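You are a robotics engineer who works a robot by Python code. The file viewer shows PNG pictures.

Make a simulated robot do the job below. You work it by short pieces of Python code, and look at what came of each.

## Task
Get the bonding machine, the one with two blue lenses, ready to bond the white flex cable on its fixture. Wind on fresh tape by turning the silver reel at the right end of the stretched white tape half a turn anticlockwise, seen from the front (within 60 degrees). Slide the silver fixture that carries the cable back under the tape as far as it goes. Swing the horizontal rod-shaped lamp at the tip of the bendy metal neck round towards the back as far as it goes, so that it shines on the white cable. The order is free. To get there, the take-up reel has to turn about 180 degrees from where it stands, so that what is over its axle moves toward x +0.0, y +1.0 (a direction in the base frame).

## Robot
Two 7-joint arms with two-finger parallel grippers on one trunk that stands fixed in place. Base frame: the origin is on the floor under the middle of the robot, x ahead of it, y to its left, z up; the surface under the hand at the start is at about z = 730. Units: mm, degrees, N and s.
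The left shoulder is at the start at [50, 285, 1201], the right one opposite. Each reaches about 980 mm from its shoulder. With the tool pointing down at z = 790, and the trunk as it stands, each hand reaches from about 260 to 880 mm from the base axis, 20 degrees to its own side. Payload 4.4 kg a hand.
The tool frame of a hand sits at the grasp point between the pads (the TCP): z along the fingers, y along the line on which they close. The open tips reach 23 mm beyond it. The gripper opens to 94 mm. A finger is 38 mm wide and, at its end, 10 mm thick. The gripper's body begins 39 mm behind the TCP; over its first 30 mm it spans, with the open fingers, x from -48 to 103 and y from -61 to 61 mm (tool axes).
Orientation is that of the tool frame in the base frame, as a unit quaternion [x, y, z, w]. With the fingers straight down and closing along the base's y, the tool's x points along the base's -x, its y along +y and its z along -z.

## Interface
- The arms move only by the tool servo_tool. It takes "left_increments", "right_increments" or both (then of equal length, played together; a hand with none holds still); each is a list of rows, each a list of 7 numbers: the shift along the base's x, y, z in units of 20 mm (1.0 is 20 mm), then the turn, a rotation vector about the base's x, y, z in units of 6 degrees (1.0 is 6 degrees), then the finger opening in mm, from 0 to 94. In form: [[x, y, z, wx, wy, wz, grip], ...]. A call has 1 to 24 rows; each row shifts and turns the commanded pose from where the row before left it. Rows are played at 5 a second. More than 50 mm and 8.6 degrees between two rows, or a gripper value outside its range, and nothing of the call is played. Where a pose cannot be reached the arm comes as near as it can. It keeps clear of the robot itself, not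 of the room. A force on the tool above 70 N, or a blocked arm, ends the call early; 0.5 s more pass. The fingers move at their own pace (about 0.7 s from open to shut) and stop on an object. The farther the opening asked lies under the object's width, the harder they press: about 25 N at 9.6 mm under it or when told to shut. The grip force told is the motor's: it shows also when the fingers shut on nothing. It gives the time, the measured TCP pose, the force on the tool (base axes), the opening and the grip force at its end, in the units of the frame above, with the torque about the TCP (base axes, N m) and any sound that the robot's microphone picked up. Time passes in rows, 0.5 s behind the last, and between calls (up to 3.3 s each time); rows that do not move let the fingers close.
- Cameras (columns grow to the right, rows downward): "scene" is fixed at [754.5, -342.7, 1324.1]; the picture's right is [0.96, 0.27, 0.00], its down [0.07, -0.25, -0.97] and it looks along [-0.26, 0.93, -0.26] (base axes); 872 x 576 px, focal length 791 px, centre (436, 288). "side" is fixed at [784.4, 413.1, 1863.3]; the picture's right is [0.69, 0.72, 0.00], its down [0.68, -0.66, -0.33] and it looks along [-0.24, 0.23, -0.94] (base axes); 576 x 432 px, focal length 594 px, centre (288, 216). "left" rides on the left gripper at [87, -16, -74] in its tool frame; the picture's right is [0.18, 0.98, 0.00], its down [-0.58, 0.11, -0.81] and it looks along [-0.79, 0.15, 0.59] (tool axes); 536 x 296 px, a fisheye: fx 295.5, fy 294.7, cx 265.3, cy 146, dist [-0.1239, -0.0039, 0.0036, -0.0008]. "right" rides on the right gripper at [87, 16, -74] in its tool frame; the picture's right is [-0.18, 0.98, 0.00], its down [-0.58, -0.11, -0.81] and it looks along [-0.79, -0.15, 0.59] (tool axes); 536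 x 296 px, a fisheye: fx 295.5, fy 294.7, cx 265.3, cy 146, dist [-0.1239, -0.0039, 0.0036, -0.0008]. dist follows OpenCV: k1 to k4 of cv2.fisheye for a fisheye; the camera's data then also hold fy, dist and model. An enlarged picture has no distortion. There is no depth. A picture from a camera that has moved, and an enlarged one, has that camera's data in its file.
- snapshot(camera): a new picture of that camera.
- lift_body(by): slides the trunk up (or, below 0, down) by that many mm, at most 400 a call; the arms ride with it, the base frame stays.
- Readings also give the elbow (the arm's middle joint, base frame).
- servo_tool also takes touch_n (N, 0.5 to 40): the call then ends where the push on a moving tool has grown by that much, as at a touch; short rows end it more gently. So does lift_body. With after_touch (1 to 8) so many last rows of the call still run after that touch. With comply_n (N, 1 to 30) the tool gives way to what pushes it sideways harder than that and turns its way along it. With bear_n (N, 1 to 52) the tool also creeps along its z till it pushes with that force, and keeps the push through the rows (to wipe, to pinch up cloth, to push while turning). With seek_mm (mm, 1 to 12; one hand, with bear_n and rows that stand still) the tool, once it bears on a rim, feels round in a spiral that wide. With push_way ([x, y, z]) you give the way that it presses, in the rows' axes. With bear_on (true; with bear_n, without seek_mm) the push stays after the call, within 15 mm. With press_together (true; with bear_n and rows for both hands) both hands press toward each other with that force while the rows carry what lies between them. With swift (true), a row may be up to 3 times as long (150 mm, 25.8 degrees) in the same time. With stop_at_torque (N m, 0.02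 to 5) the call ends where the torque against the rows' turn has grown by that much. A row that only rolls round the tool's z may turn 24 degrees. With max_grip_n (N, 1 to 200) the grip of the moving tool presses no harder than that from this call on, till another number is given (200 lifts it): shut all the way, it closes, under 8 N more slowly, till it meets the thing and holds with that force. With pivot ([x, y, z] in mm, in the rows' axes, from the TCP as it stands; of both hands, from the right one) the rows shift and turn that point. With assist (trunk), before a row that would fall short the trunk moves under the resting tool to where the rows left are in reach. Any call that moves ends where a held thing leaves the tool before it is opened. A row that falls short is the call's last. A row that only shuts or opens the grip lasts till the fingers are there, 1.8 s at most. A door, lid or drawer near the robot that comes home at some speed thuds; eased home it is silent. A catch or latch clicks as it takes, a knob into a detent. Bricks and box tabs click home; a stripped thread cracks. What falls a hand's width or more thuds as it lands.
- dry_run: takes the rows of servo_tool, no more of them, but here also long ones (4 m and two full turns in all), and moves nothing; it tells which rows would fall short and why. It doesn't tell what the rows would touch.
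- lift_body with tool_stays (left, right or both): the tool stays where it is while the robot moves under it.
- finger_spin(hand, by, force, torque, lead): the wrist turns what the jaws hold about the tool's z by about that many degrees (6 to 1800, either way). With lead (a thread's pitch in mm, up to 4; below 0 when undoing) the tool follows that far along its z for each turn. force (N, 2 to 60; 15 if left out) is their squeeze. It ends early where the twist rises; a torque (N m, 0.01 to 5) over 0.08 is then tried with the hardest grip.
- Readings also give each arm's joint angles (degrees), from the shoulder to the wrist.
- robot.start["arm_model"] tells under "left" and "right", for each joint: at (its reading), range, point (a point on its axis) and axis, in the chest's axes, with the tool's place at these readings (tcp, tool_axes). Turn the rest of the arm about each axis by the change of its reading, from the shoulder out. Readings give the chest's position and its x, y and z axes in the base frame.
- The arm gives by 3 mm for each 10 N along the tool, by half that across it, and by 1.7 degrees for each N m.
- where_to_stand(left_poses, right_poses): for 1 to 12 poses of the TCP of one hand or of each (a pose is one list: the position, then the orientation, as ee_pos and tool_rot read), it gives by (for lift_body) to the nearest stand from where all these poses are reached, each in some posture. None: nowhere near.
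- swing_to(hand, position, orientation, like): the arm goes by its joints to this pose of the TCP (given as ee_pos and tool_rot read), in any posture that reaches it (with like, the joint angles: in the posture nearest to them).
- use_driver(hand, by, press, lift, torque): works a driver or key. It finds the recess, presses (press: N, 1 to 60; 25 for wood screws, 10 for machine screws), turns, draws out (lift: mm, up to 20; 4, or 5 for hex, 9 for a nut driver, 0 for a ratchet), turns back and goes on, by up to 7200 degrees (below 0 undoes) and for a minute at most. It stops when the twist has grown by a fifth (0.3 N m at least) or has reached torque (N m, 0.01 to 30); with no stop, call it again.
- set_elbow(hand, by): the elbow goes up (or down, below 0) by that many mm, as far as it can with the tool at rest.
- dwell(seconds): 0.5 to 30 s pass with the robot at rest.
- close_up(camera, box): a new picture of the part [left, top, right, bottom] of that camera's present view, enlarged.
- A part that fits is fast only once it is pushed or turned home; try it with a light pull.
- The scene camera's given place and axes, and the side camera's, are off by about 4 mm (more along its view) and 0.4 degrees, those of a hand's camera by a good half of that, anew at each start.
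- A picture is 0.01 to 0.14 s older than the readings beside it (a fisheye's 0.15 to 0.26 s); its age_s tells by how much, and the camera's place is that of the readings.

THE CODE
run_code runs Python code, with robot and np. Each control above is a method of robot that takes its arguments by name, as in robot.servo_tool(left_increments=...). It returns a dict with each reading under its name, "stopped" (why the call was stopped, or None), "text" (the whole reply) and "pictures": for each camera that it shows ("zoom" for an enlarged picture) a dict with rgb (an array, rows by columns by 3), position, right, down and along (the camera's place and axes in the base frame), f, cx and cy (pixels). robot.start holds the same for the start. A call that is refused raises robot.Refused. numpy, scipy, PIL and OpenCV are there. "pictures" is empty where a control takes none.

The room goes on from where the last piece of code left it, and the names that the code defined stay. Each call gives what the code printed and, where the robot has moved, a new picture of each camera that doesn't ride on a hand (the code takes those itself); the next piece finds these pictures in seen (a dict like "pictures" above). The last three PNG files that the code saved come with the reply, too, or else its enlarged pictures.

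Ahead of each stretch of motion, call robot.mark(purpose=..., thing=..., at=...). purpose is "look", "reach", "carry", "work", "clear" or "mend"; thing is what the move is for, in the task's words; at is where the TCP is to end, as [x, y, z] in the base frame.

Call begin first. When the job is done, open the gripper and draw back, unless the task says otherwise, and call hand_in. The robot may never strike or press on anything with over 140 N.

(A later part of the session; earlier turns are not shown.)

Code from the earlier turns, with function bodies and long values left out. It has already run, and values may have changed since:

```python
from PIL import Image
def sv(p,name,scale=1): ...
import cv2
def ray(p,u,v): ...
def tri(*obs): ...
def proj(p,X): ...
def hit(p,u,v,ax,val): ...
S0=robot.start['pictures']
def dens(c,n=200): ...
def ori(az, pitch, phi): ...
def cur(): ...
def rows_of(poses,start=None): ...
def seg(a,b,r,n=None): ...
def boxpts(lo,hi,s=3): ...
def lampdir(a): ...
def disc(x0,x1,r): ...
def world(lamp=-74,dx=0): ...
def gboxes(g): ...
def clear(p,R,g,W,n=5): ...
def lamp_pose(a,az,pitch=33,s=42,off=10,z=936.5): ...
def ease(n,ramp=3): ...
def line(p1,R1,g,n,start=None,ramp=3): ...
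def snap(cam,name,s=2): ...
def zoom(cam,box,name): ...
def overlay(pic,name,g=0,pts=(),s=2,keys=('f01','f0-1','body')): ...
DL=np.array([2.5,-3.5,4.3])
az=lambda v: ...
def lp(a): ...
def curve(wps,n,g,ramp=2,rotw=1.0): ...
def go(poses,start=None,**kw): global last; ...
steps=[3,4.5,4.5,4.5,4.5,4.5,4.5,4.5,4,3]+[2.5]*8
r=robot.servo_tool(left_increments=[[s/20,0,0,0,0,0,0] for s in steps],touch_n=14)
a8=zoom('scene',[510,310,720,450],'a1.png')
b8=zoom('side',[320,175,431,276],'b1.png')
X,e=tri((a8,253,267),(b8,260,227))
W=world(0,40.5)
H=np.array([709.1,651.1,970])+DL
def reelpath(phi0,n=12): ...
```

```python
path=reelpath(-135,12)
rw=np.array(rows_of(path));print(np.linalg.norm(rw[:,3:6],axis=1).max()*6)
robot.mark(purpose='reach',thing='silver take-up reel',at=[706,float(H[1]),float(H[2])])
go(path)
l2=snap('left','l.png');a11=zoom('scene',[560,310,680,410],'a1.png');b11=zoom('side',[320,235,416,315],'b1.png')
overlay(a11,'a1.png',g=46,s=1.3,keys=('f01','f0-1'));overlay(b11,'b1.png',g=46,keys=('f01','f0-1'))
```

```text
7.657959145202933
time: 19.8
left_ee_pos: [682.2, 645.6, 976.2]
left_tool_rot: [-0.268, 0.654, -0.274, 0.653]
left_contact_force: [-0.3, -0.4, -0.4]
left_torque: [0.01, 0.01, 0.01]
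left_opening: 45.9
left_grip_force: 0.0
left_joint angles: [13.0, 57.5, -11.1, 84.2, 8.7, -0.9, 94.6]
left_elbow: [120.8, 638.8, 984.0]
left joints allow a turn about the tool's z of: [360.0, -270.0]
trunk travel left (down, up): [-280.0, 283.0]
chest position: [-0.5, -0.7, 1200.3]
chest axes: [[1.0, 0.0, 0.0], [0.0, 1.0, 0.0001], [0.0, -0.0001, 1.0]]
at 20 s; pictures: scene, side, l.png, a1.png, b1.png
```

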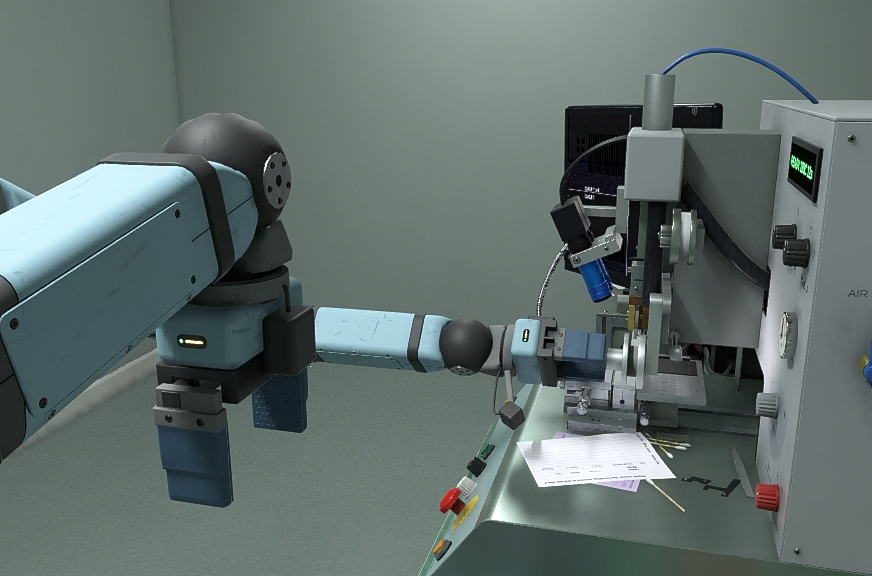

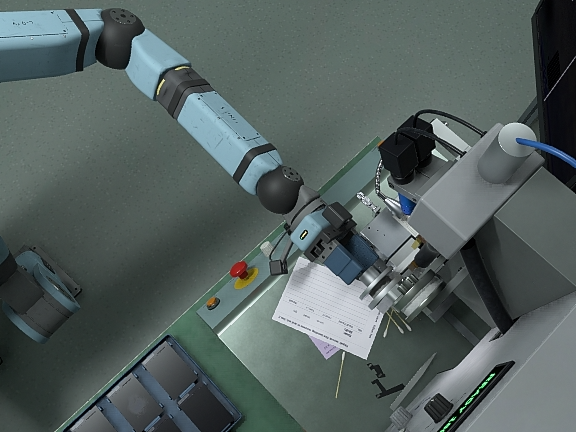

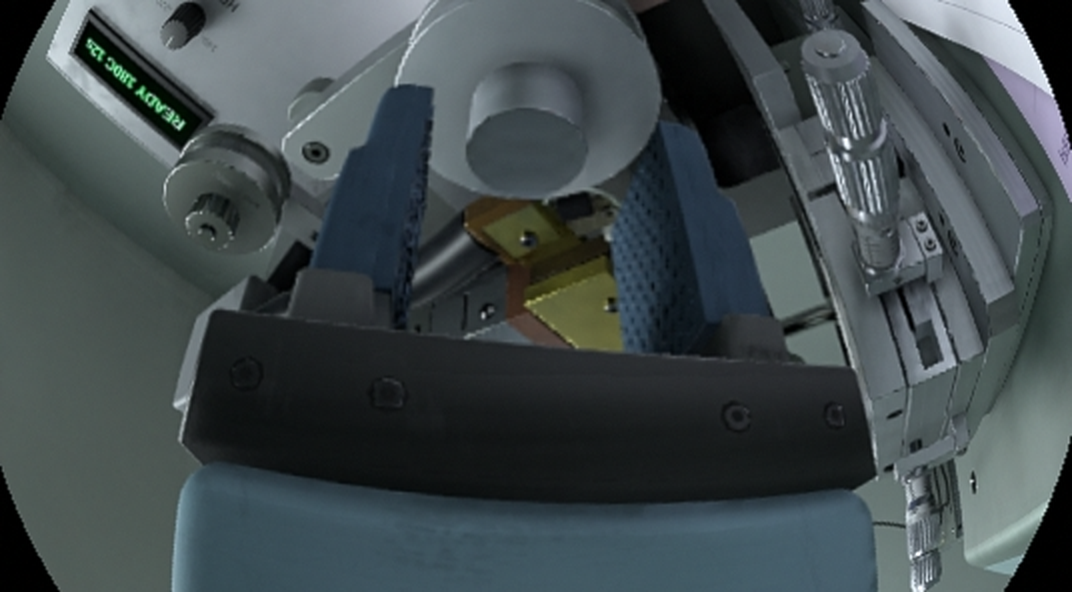

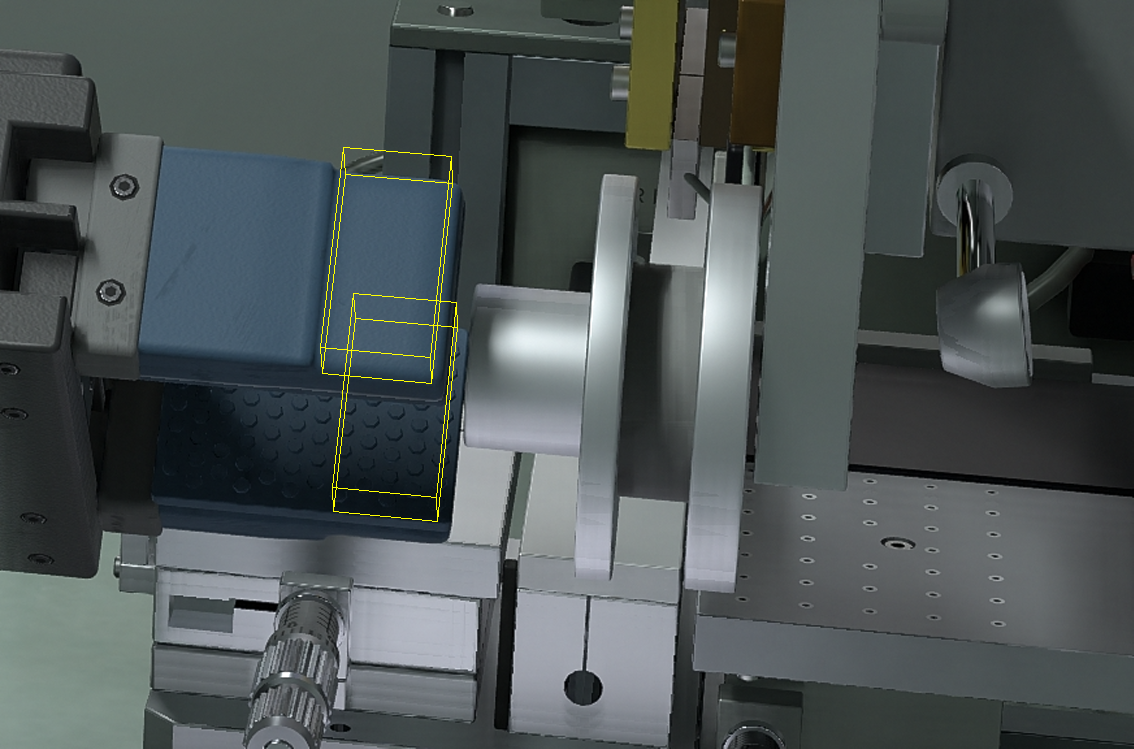

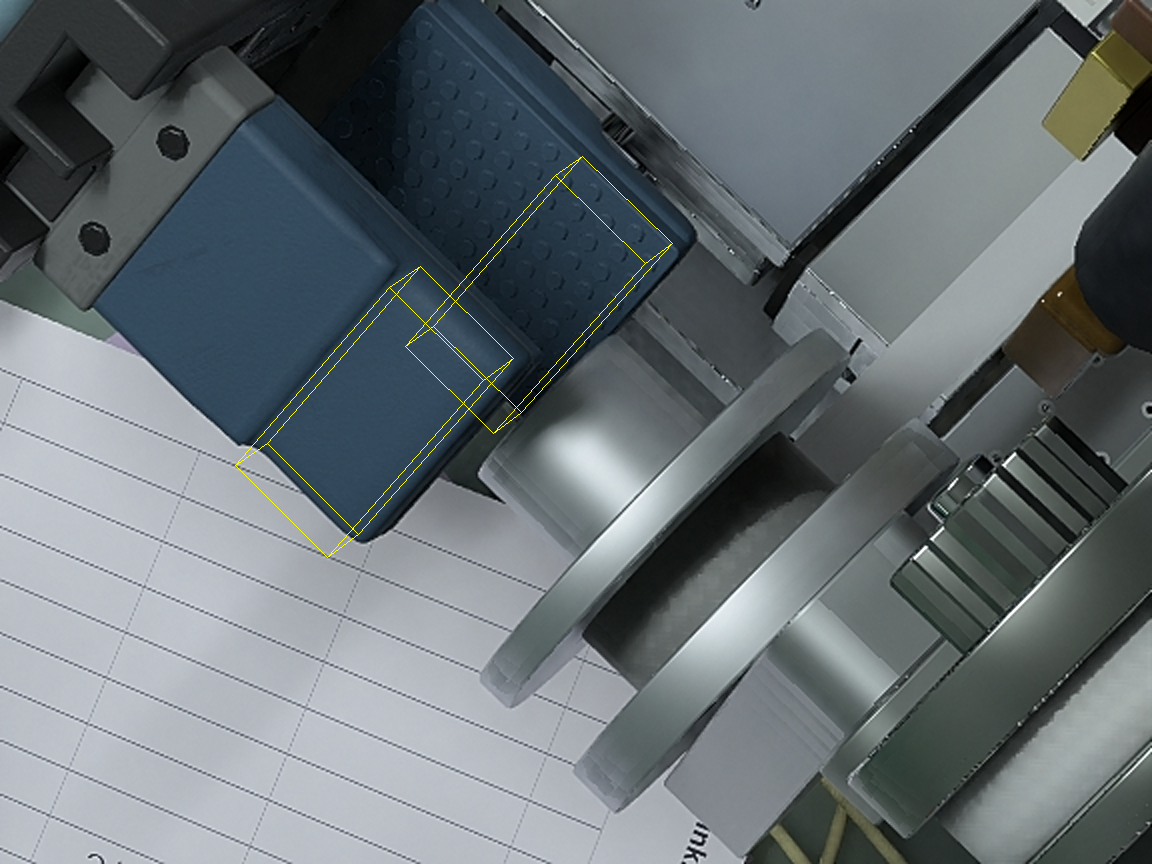

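```python
p,R=cur()
S=[tri((a11,a[0]/1.3,a[1]/1.3),(b11,b[0]/2,b[1]/2)) for a,b in [((124,186),(173,142)),((111,292),(94,238))]]
print([ (R.inv().apply(X-p),e) for X,e in S])
# flange centre from silhouettes
Fc,e=tri((a11,(621+594)/2/1.3,(175+579)/2/1.3),(b11,(836+496)/2/2,(340+694)/2/2));print('flange',Fc,e,R.inv().apply(Fc-p))
# centre of the four fingertip extremes
Tc,e=tri((a11,(460+449)/2/1.3,(183+541)/2/1.3),(b11,(696+366)/2/2,(233+545)/2/2));print('tips',Tc,e,Tc-(p+R.apply([0,0,23])))
print('hub true',Fc-(Tc-(p+R.apply([0,0,23]))))
c5=zoom('left',[190,0,350,130],'c1.png')
print(hit(l2,526/2,150/2,0,707.5))
t=np.linspace(0,2*np.pi,24)
overlay(c5,'c1.png',g=46,keys=('f01','f0-1'),pts=[(707.5,647.6+14.5*np.cos(a),974.3+14.5*np.sin(a)) for a in t]+[(728,647.6+36.5*np.cos(a),974.3+36.5*np.sin(a)) for a in t])
```

```text
[(array([ -9.52, -30.04, -31.29]), [0.0, 0.0]), (array([ 10.78, -30.05, -31.18]), [0.1, 0.1])]
flange [732.88 650.93 970.49] [0.1, 0.1] [ 0.03  8.18 50.62]
tips [706.86 650.54 970.86] [0.1, 0.1] [ 1.66  5.14 -5.39]
hub true [731.22 645.79 975.88]
[707.5  640.27 972.98]
at 20 s; pictures: c1.png
```

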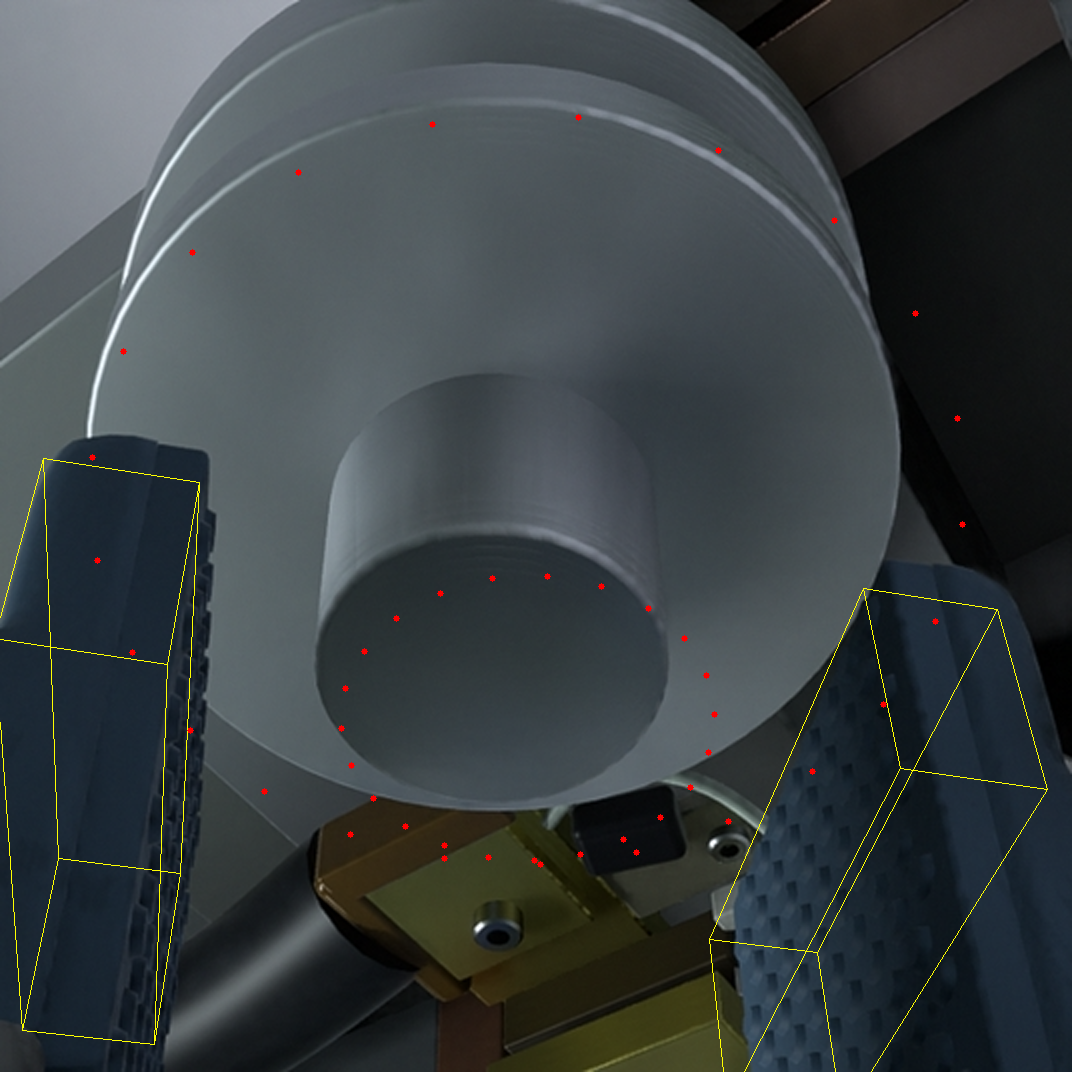

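```python
ref_b=zoom('side',[350,245,446,325],'b0.png')
rows=[[s/20,0.05/20,-0.07/20,0,0,0,46] for s in (4,7,6,3.3)]+[[0,0,0,0,0,0,16]]
r=robot.servo_tool(left_increments=rows);last=r
print('\n'.join(l for l in r['text'].split('\n') if not l.startswith('right')))
l3=snap('left','l.png');a12=zoom('scene',[560,310,680,410],'a1.png');b12=zoom('side',[350,245,446,325],'b1.png')
print(robot.dry_run(left_increments=[[0,0,0,-10/6,0,0,16]]*18)['text'])
```

```text
time: 21.4
left_ee_pos: [703.4, 644.8, 978.1]
left_tool_rot: [-0.266, 0.655, -0.271, 0.653]
left_contact_force: [-0.5, -4.2, 4.0]
left_torque: [-0.02, 0.01, -0.01]
left_opening: 27.8
left_grip_force: 25.1
left_joint angles: [18.4, 57.0, -15.8, 80.8, 8.9, -0.3, 94.2]
left_elbow: [141.8, 634.2, 986.5]
left joints allow a turn about the tool's z of: [360.0, -230.0]
trunk travel left (down, up): [-280.0, 283.0]
chest position: [-0.3, 0.1, 1201.1]
chest axes: [[1.0, 0.0, 0.0004], [0.0, 1.0, 0.0007], [-0.0004, -0.0007, 1.0]]
every row is in reach
at 21 s; pictures: scene, side, l.png, a1.png, b1.png
```

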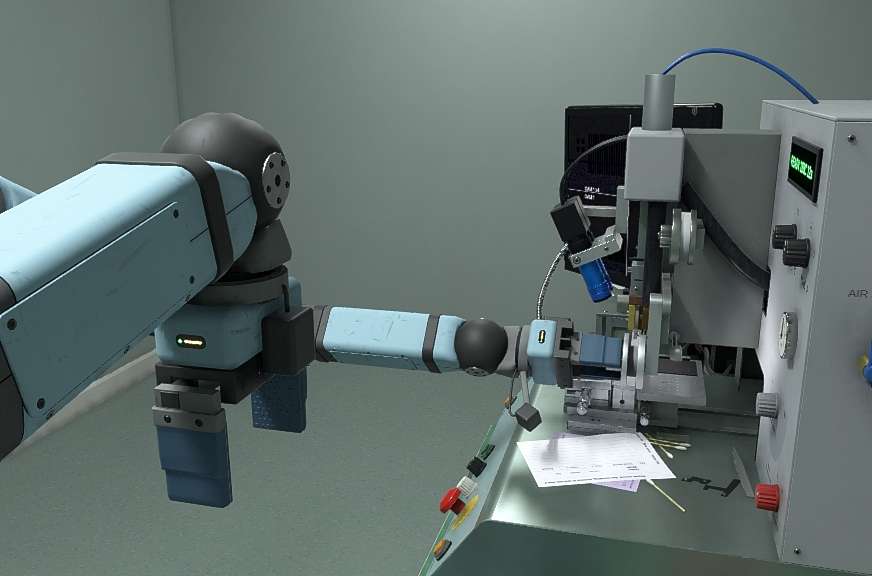

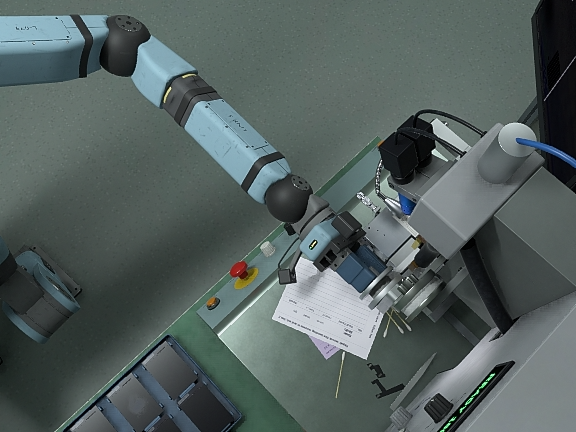

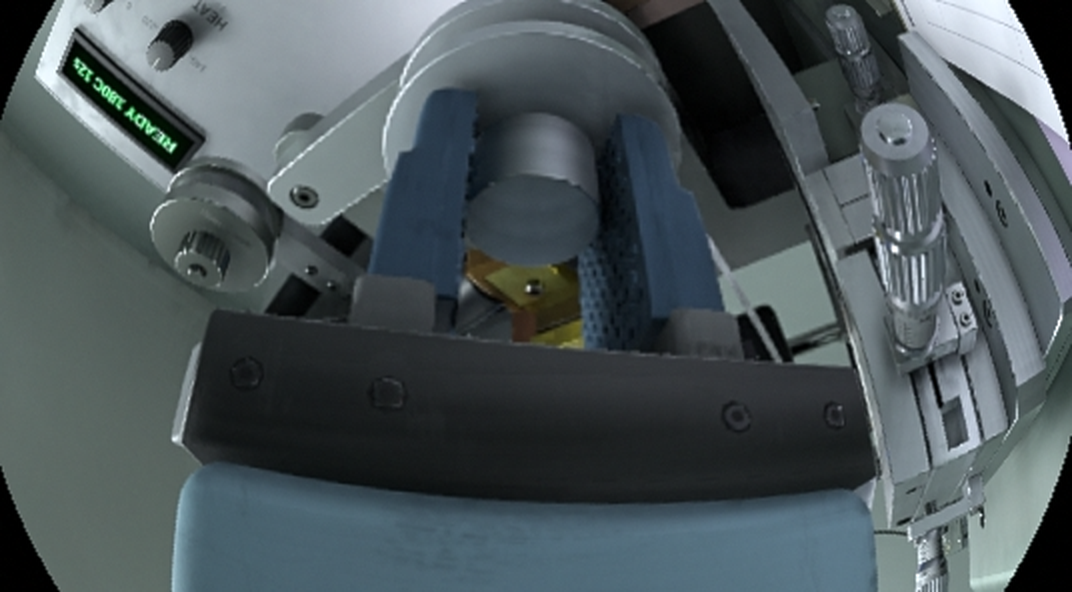

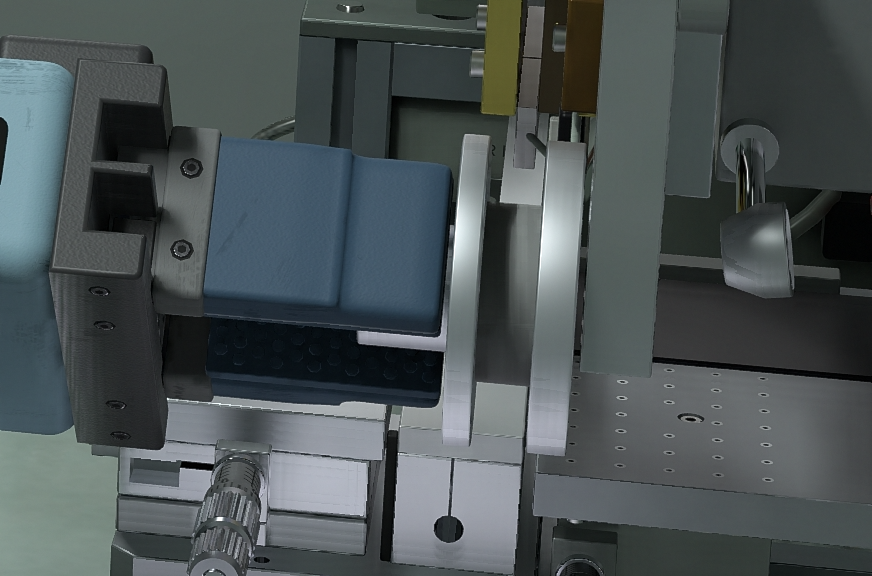

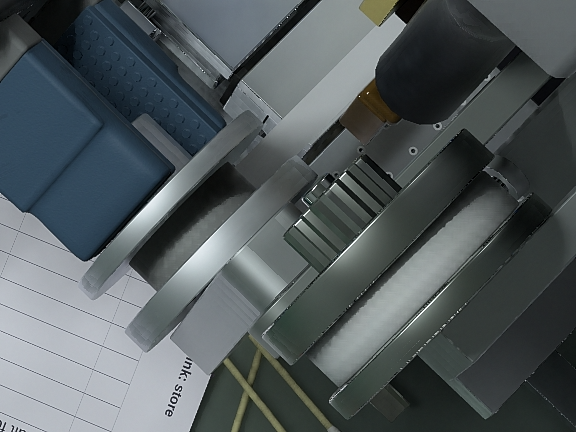

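```python
c6=zoom('left',[190,0,350,140],'c0.png');ref_a=zoom('scene',[610,320,670,395],'a0.png')
robot.mark(purpose='work',thing='silver take-up reel',at=[703,644.7,977.6])
dt=np.diff(np.r_[0,ease(24,2.5)])*181
print(dt.max())
rows=[[0,(-0.6/20 if i<2 else 0),(0.7/20 if i<2 else 0),-float(a)/6,0,0,16] for i,a in enumerate(dt)]
r=robot.servo_tool(left_increments=rows,stop_at_torque=0.35);last=r
print('\n'.join(l for l in r['text'].split('\n') if not l.startswith('right')))
xa=cur()[1].apply([1,0,0]);print('phi',np.degrees(np.arctan2(xa[1],xa[2])))
c7=zoom('left',[190,0,350,140],'c1.png');a13=zoom('scene',[560,310,680,410],'a1.png');b13=zoom('side',[350,245,446,325],'b1.png')
Image.fromarray(np.hstack([c6['rgb'],c7['rgb']])).save('c1.png')
```

```text
8.379629629629648
time: 26.5
left_ee_pos: [702.2, 645.4, 977.0]
left_tool_rot: [0.65, 0.276, 0.652, 0.276]
left_contact_force: [0.4, -4.2, 0.3]
left_torque: [0.02, 0.32, 0.21]
left_opening: 27.7
left_grip_force: 24.9
left_joint angles: [23.3, 20.4, 28.6, 81.3, 65.7, -37.9, 172.1]
left_elbow: [217.6, 441.8, 850.0]
left joints allow a turn about the tool's z of: [360.0, -90.0]
trunk travel left (down, up): [-280.0, 283.0]
chest position: [0.1, 0.1, 1201.0]
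chest axes: [[1.0, 0.0001, -0.0001], [-0.0001, 1.0, 0.0007], [0.0001, -0.0007, 1.0]]
phi 45.95039049716521
at 27 s; pictures: scene, side, a1.png, b1.png, c1.png
```

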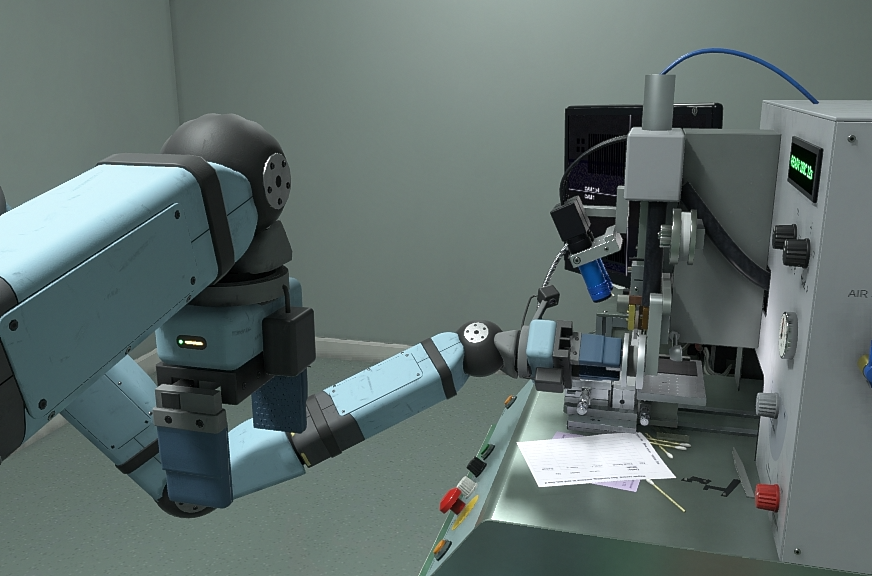

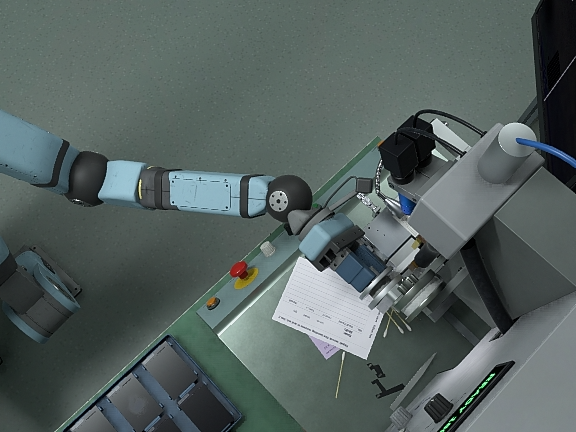

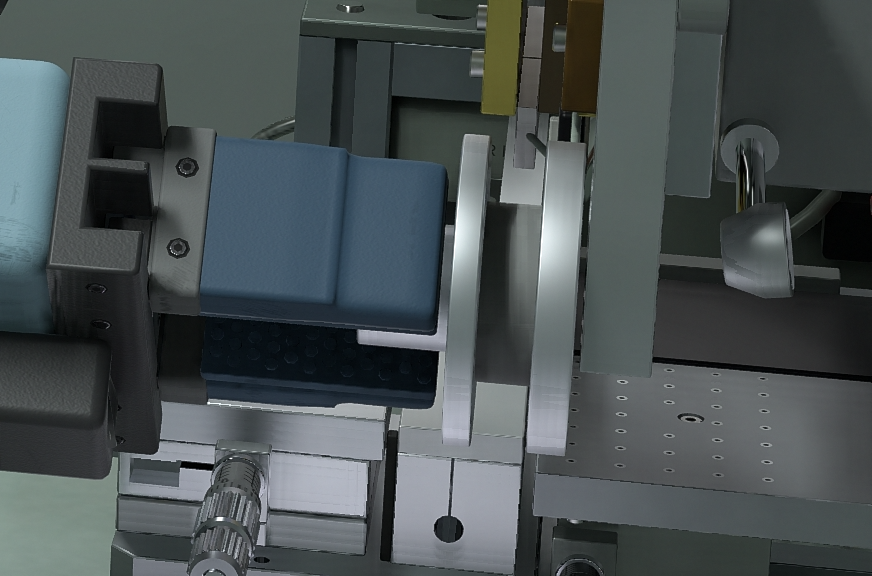

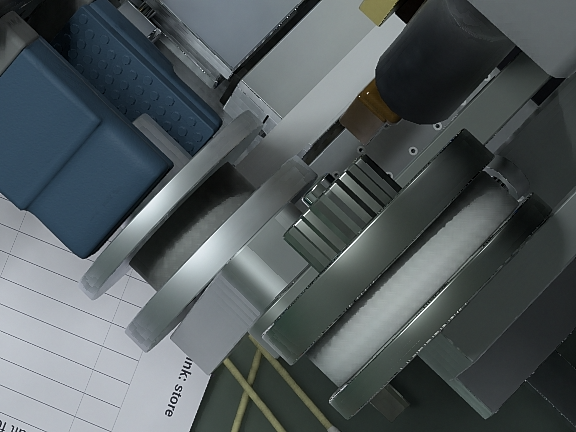

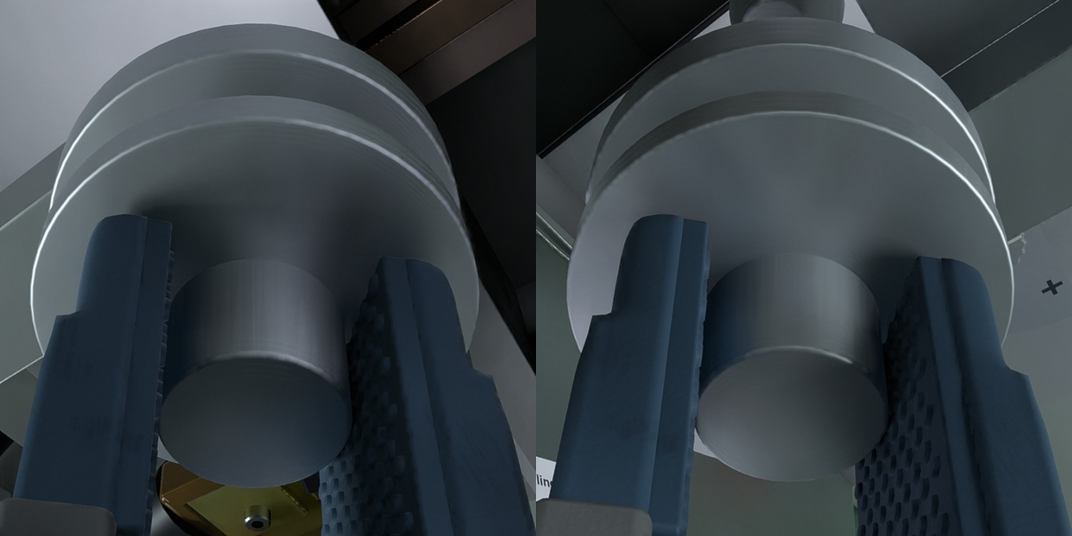

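```python
new_a=zoom('scene',[610,320,670,395],'a1.png')
def hp(p):
    g=p['rgb'].astype(np.float32).mean(2);return np.clip(128+14*(cv2.GaussianBlur(g,(0,0),1)-cv2.GaussianBlur(g,(0,0),5)),0,255).astype(np.uint8)
df=cv2.GaussianBlur(new_a['rgb'].astype(np.float32).mean(2)-ref_a['rgb'].astype(np.float32).mean(2),(0,0),1)
Image.fromarray(np.hstack([hp(ref_a)[:,200:560],hp(new_a)[:,200:560],np.clip(128+15*df,0,255).astype(np.uint8)[:,200:560]])).save('a1.png')
df=cv2.GaussianBlur(b13['rgb'].astype(np.float32).mean(2)-b12['rgb'].astype(np.float32).mean(2),(0,0),.8)
Image.fromarray(np.clip(128+15*df,0,255).astype(np.uint8)).resize((1152,864)).save('b1.png')
Image.fromarray(np.hstack([hp(c6),hp(c7)])).save('c1.png')
print(robot.dry_run(left_increments=[[-1,0,0,0,0,0,56]]*2+[[-2,-.2,.5,0,0,0,56]]*4)['text'])
```

```text
every row is in reach
at 27 s; pictures: scene, side, a1.png, b1.png, c1.png
```

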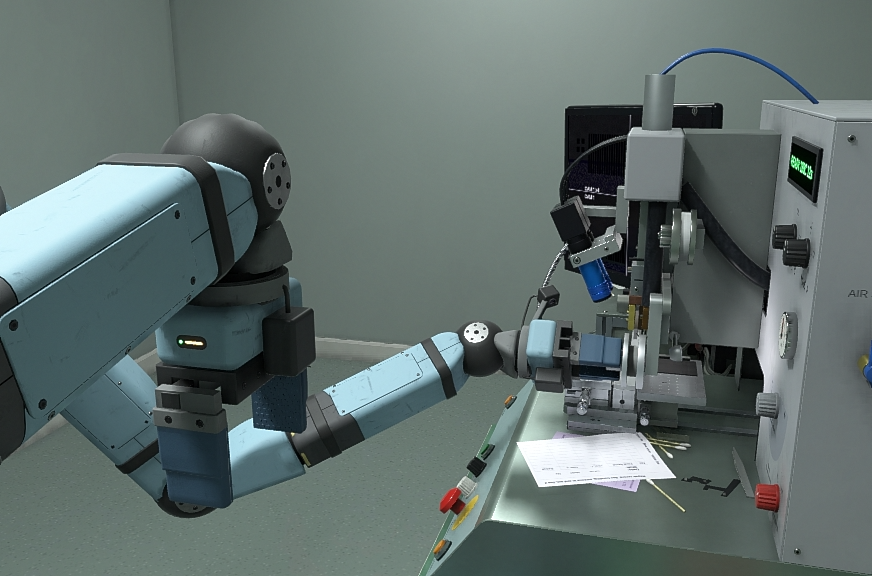

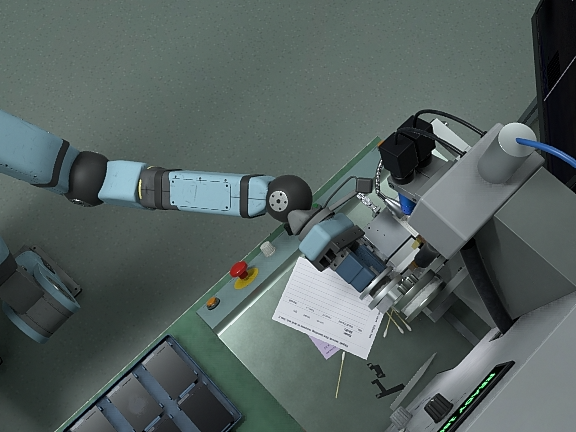

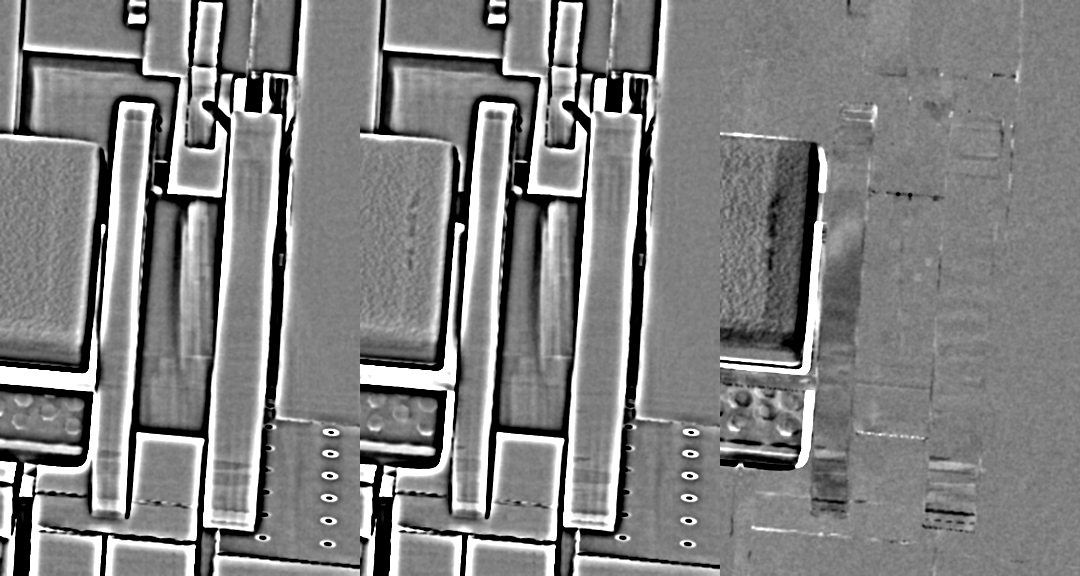

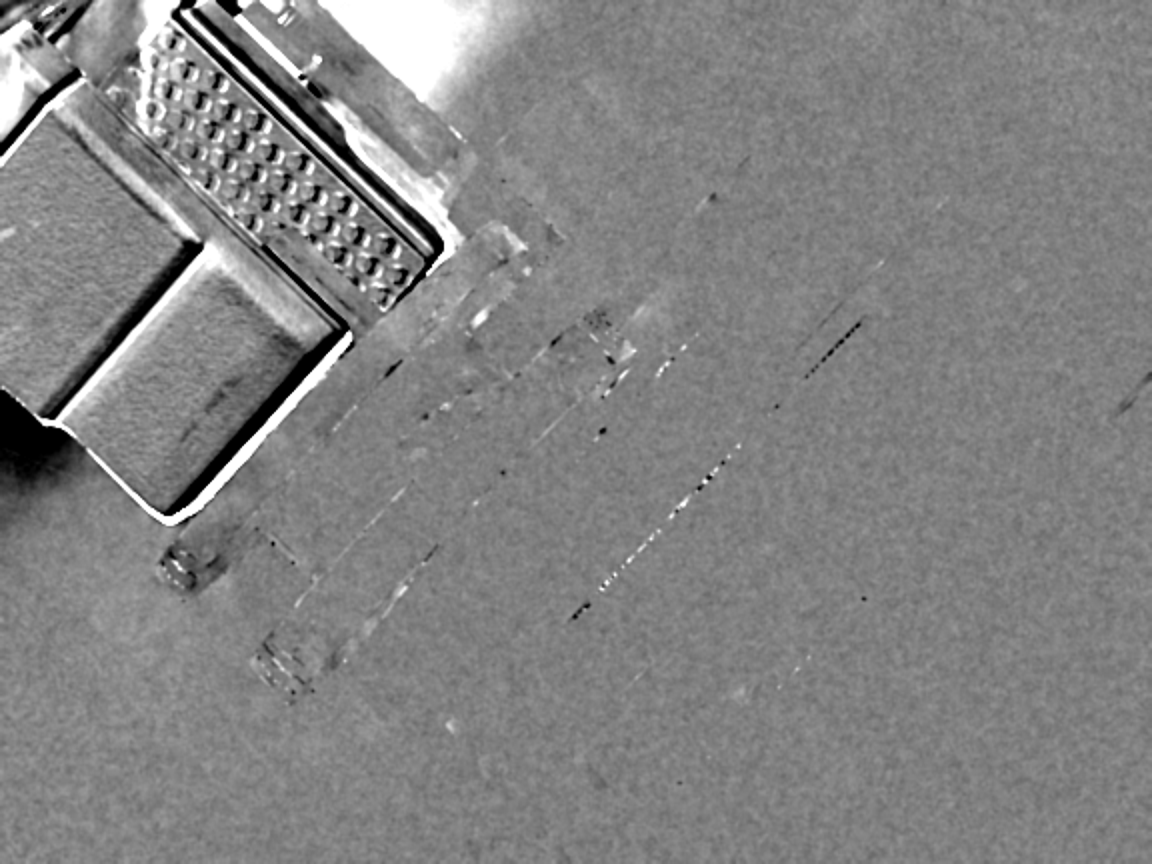

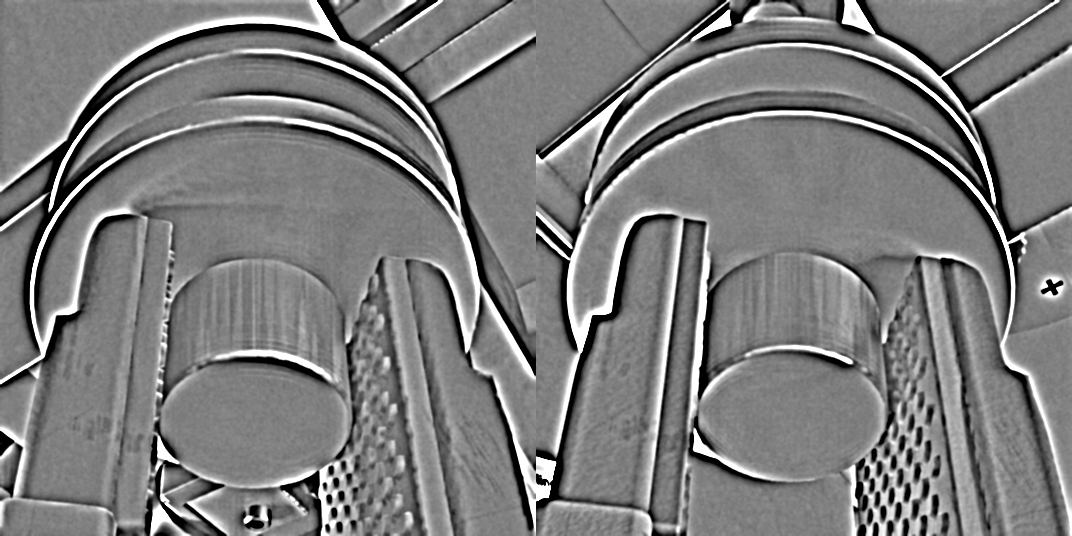

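```python
robot.mark(purpose='clear',thing='silver take-up reel',at=[535,630,1017])
rows=[[0,0,0,0,0,0,50],[-.4,0,0,0,0,0,52],[-1,0,0,0,0,0,56],[-1.5,-.1,.25,0,0,0,64],[-1.8,-.2,.5,0,0,0,76],[-1.8,-.2,.6,0,0,0,90],[-1.3,-.2,.45,0,0,0,94],[-.55,-.05,.2,0,0,0,94]]
r=robot.servo_tool(left_increments=rows);last=r
print('\n'.join(l for l in r['text'].split('\n') if not l.startswith('right')))
a14=zoom('scene',[510,310,720,450],'a1.png');b14=zoom('side',[320,175,431,276],'b1.png');l4=snap('left','l.png')
```

```text
time: 29.8
left_ee_pos: [535.7, 632.4, 1019.1]
left_tool_rot: [0.652, 0.278, 0.65, 0.273]
left_contact_force: [0.0, -0.8, -0.1]
left_torque: [0.05, -0.04, 0.01]
left_opening: 93.8
left_grip_force: 0.1
left_joint angles: [21.1, 3.5, 54.3, 109.4, 55.8, -67.7, 172.6]
left_elbow: [208.3, 327.4, 813.1]
left joints allow a turn about the tool's z of: [360.0, -110.0]
trunk travel left (down, up): [-280.0, 283.0]
chest position: [0.2, 0.7, 1200.5]
chest axes: [[1.0, 0.0, -0.0001], [0.0, 1.0, 0.0], [0.0001, 0.0, 1.0]]
at 30 s; pictures: scene, side, a1.png, b1.png, l.png
```

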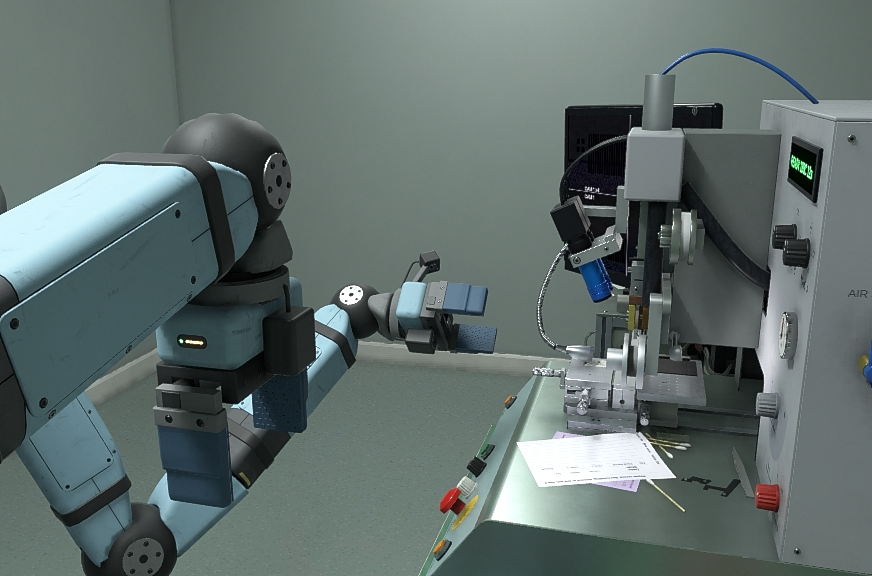

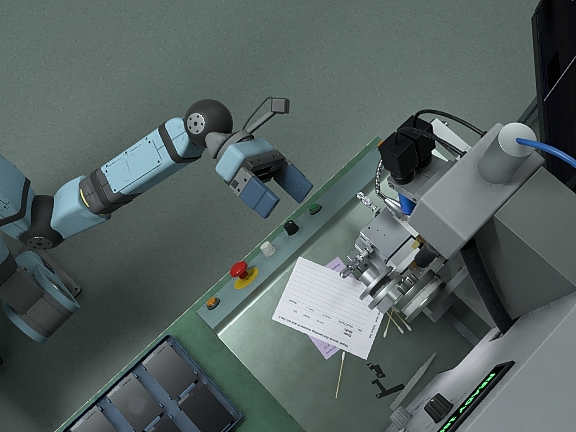

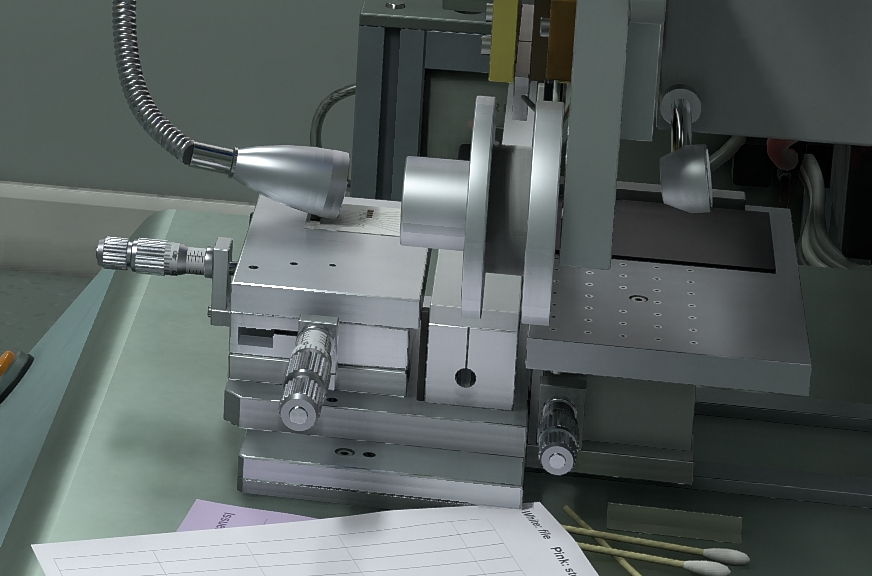

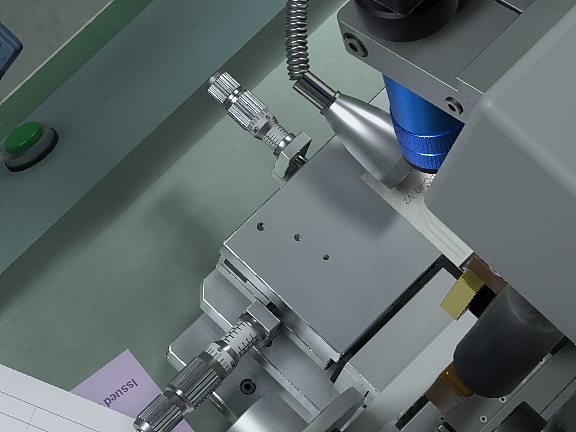

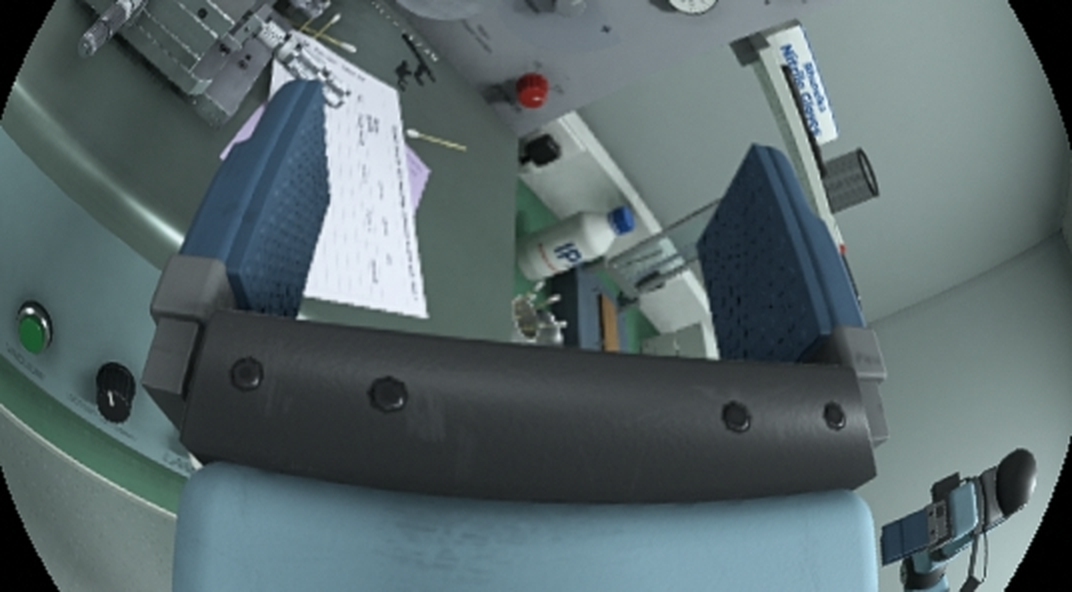

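```python
fin=zoom('scene',[610,320,670,395],'a1.png')
def dd(a,b): return np.clip(128+15*cv2.GaussianBlur(a['rgb'].astype(np.float32).mean(2)-b['rgb'].astype(np.float32).mean(2),(0,0),1),0,255).astype(np.uint8)[:,200:560]
Image.fromarray(np.hstack([dd(fin,ref_a),dd(fin,new_a)])).save('a1.png')
for n,q in (('before turn',ref_a),('after turn',new_a)):
    print(n,np.corrcoef(hp(fin)[440:515,418:448].mean(1),hp(q)[440:515,418:448].mean(1))[0,1])
```

```text
before turn 0.09562863568085261
after turn 0.9794930393335607
at 30 s; pictures: a1.png
```

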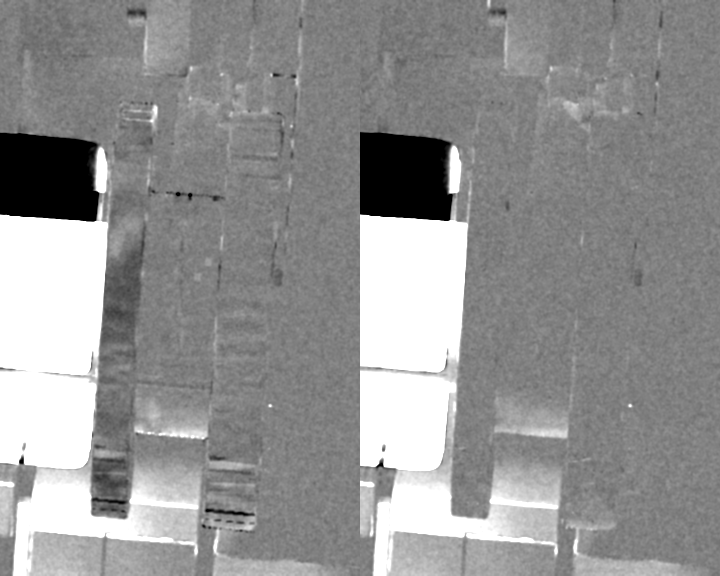

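Request:
hand_in()

```text
Handed in.
```

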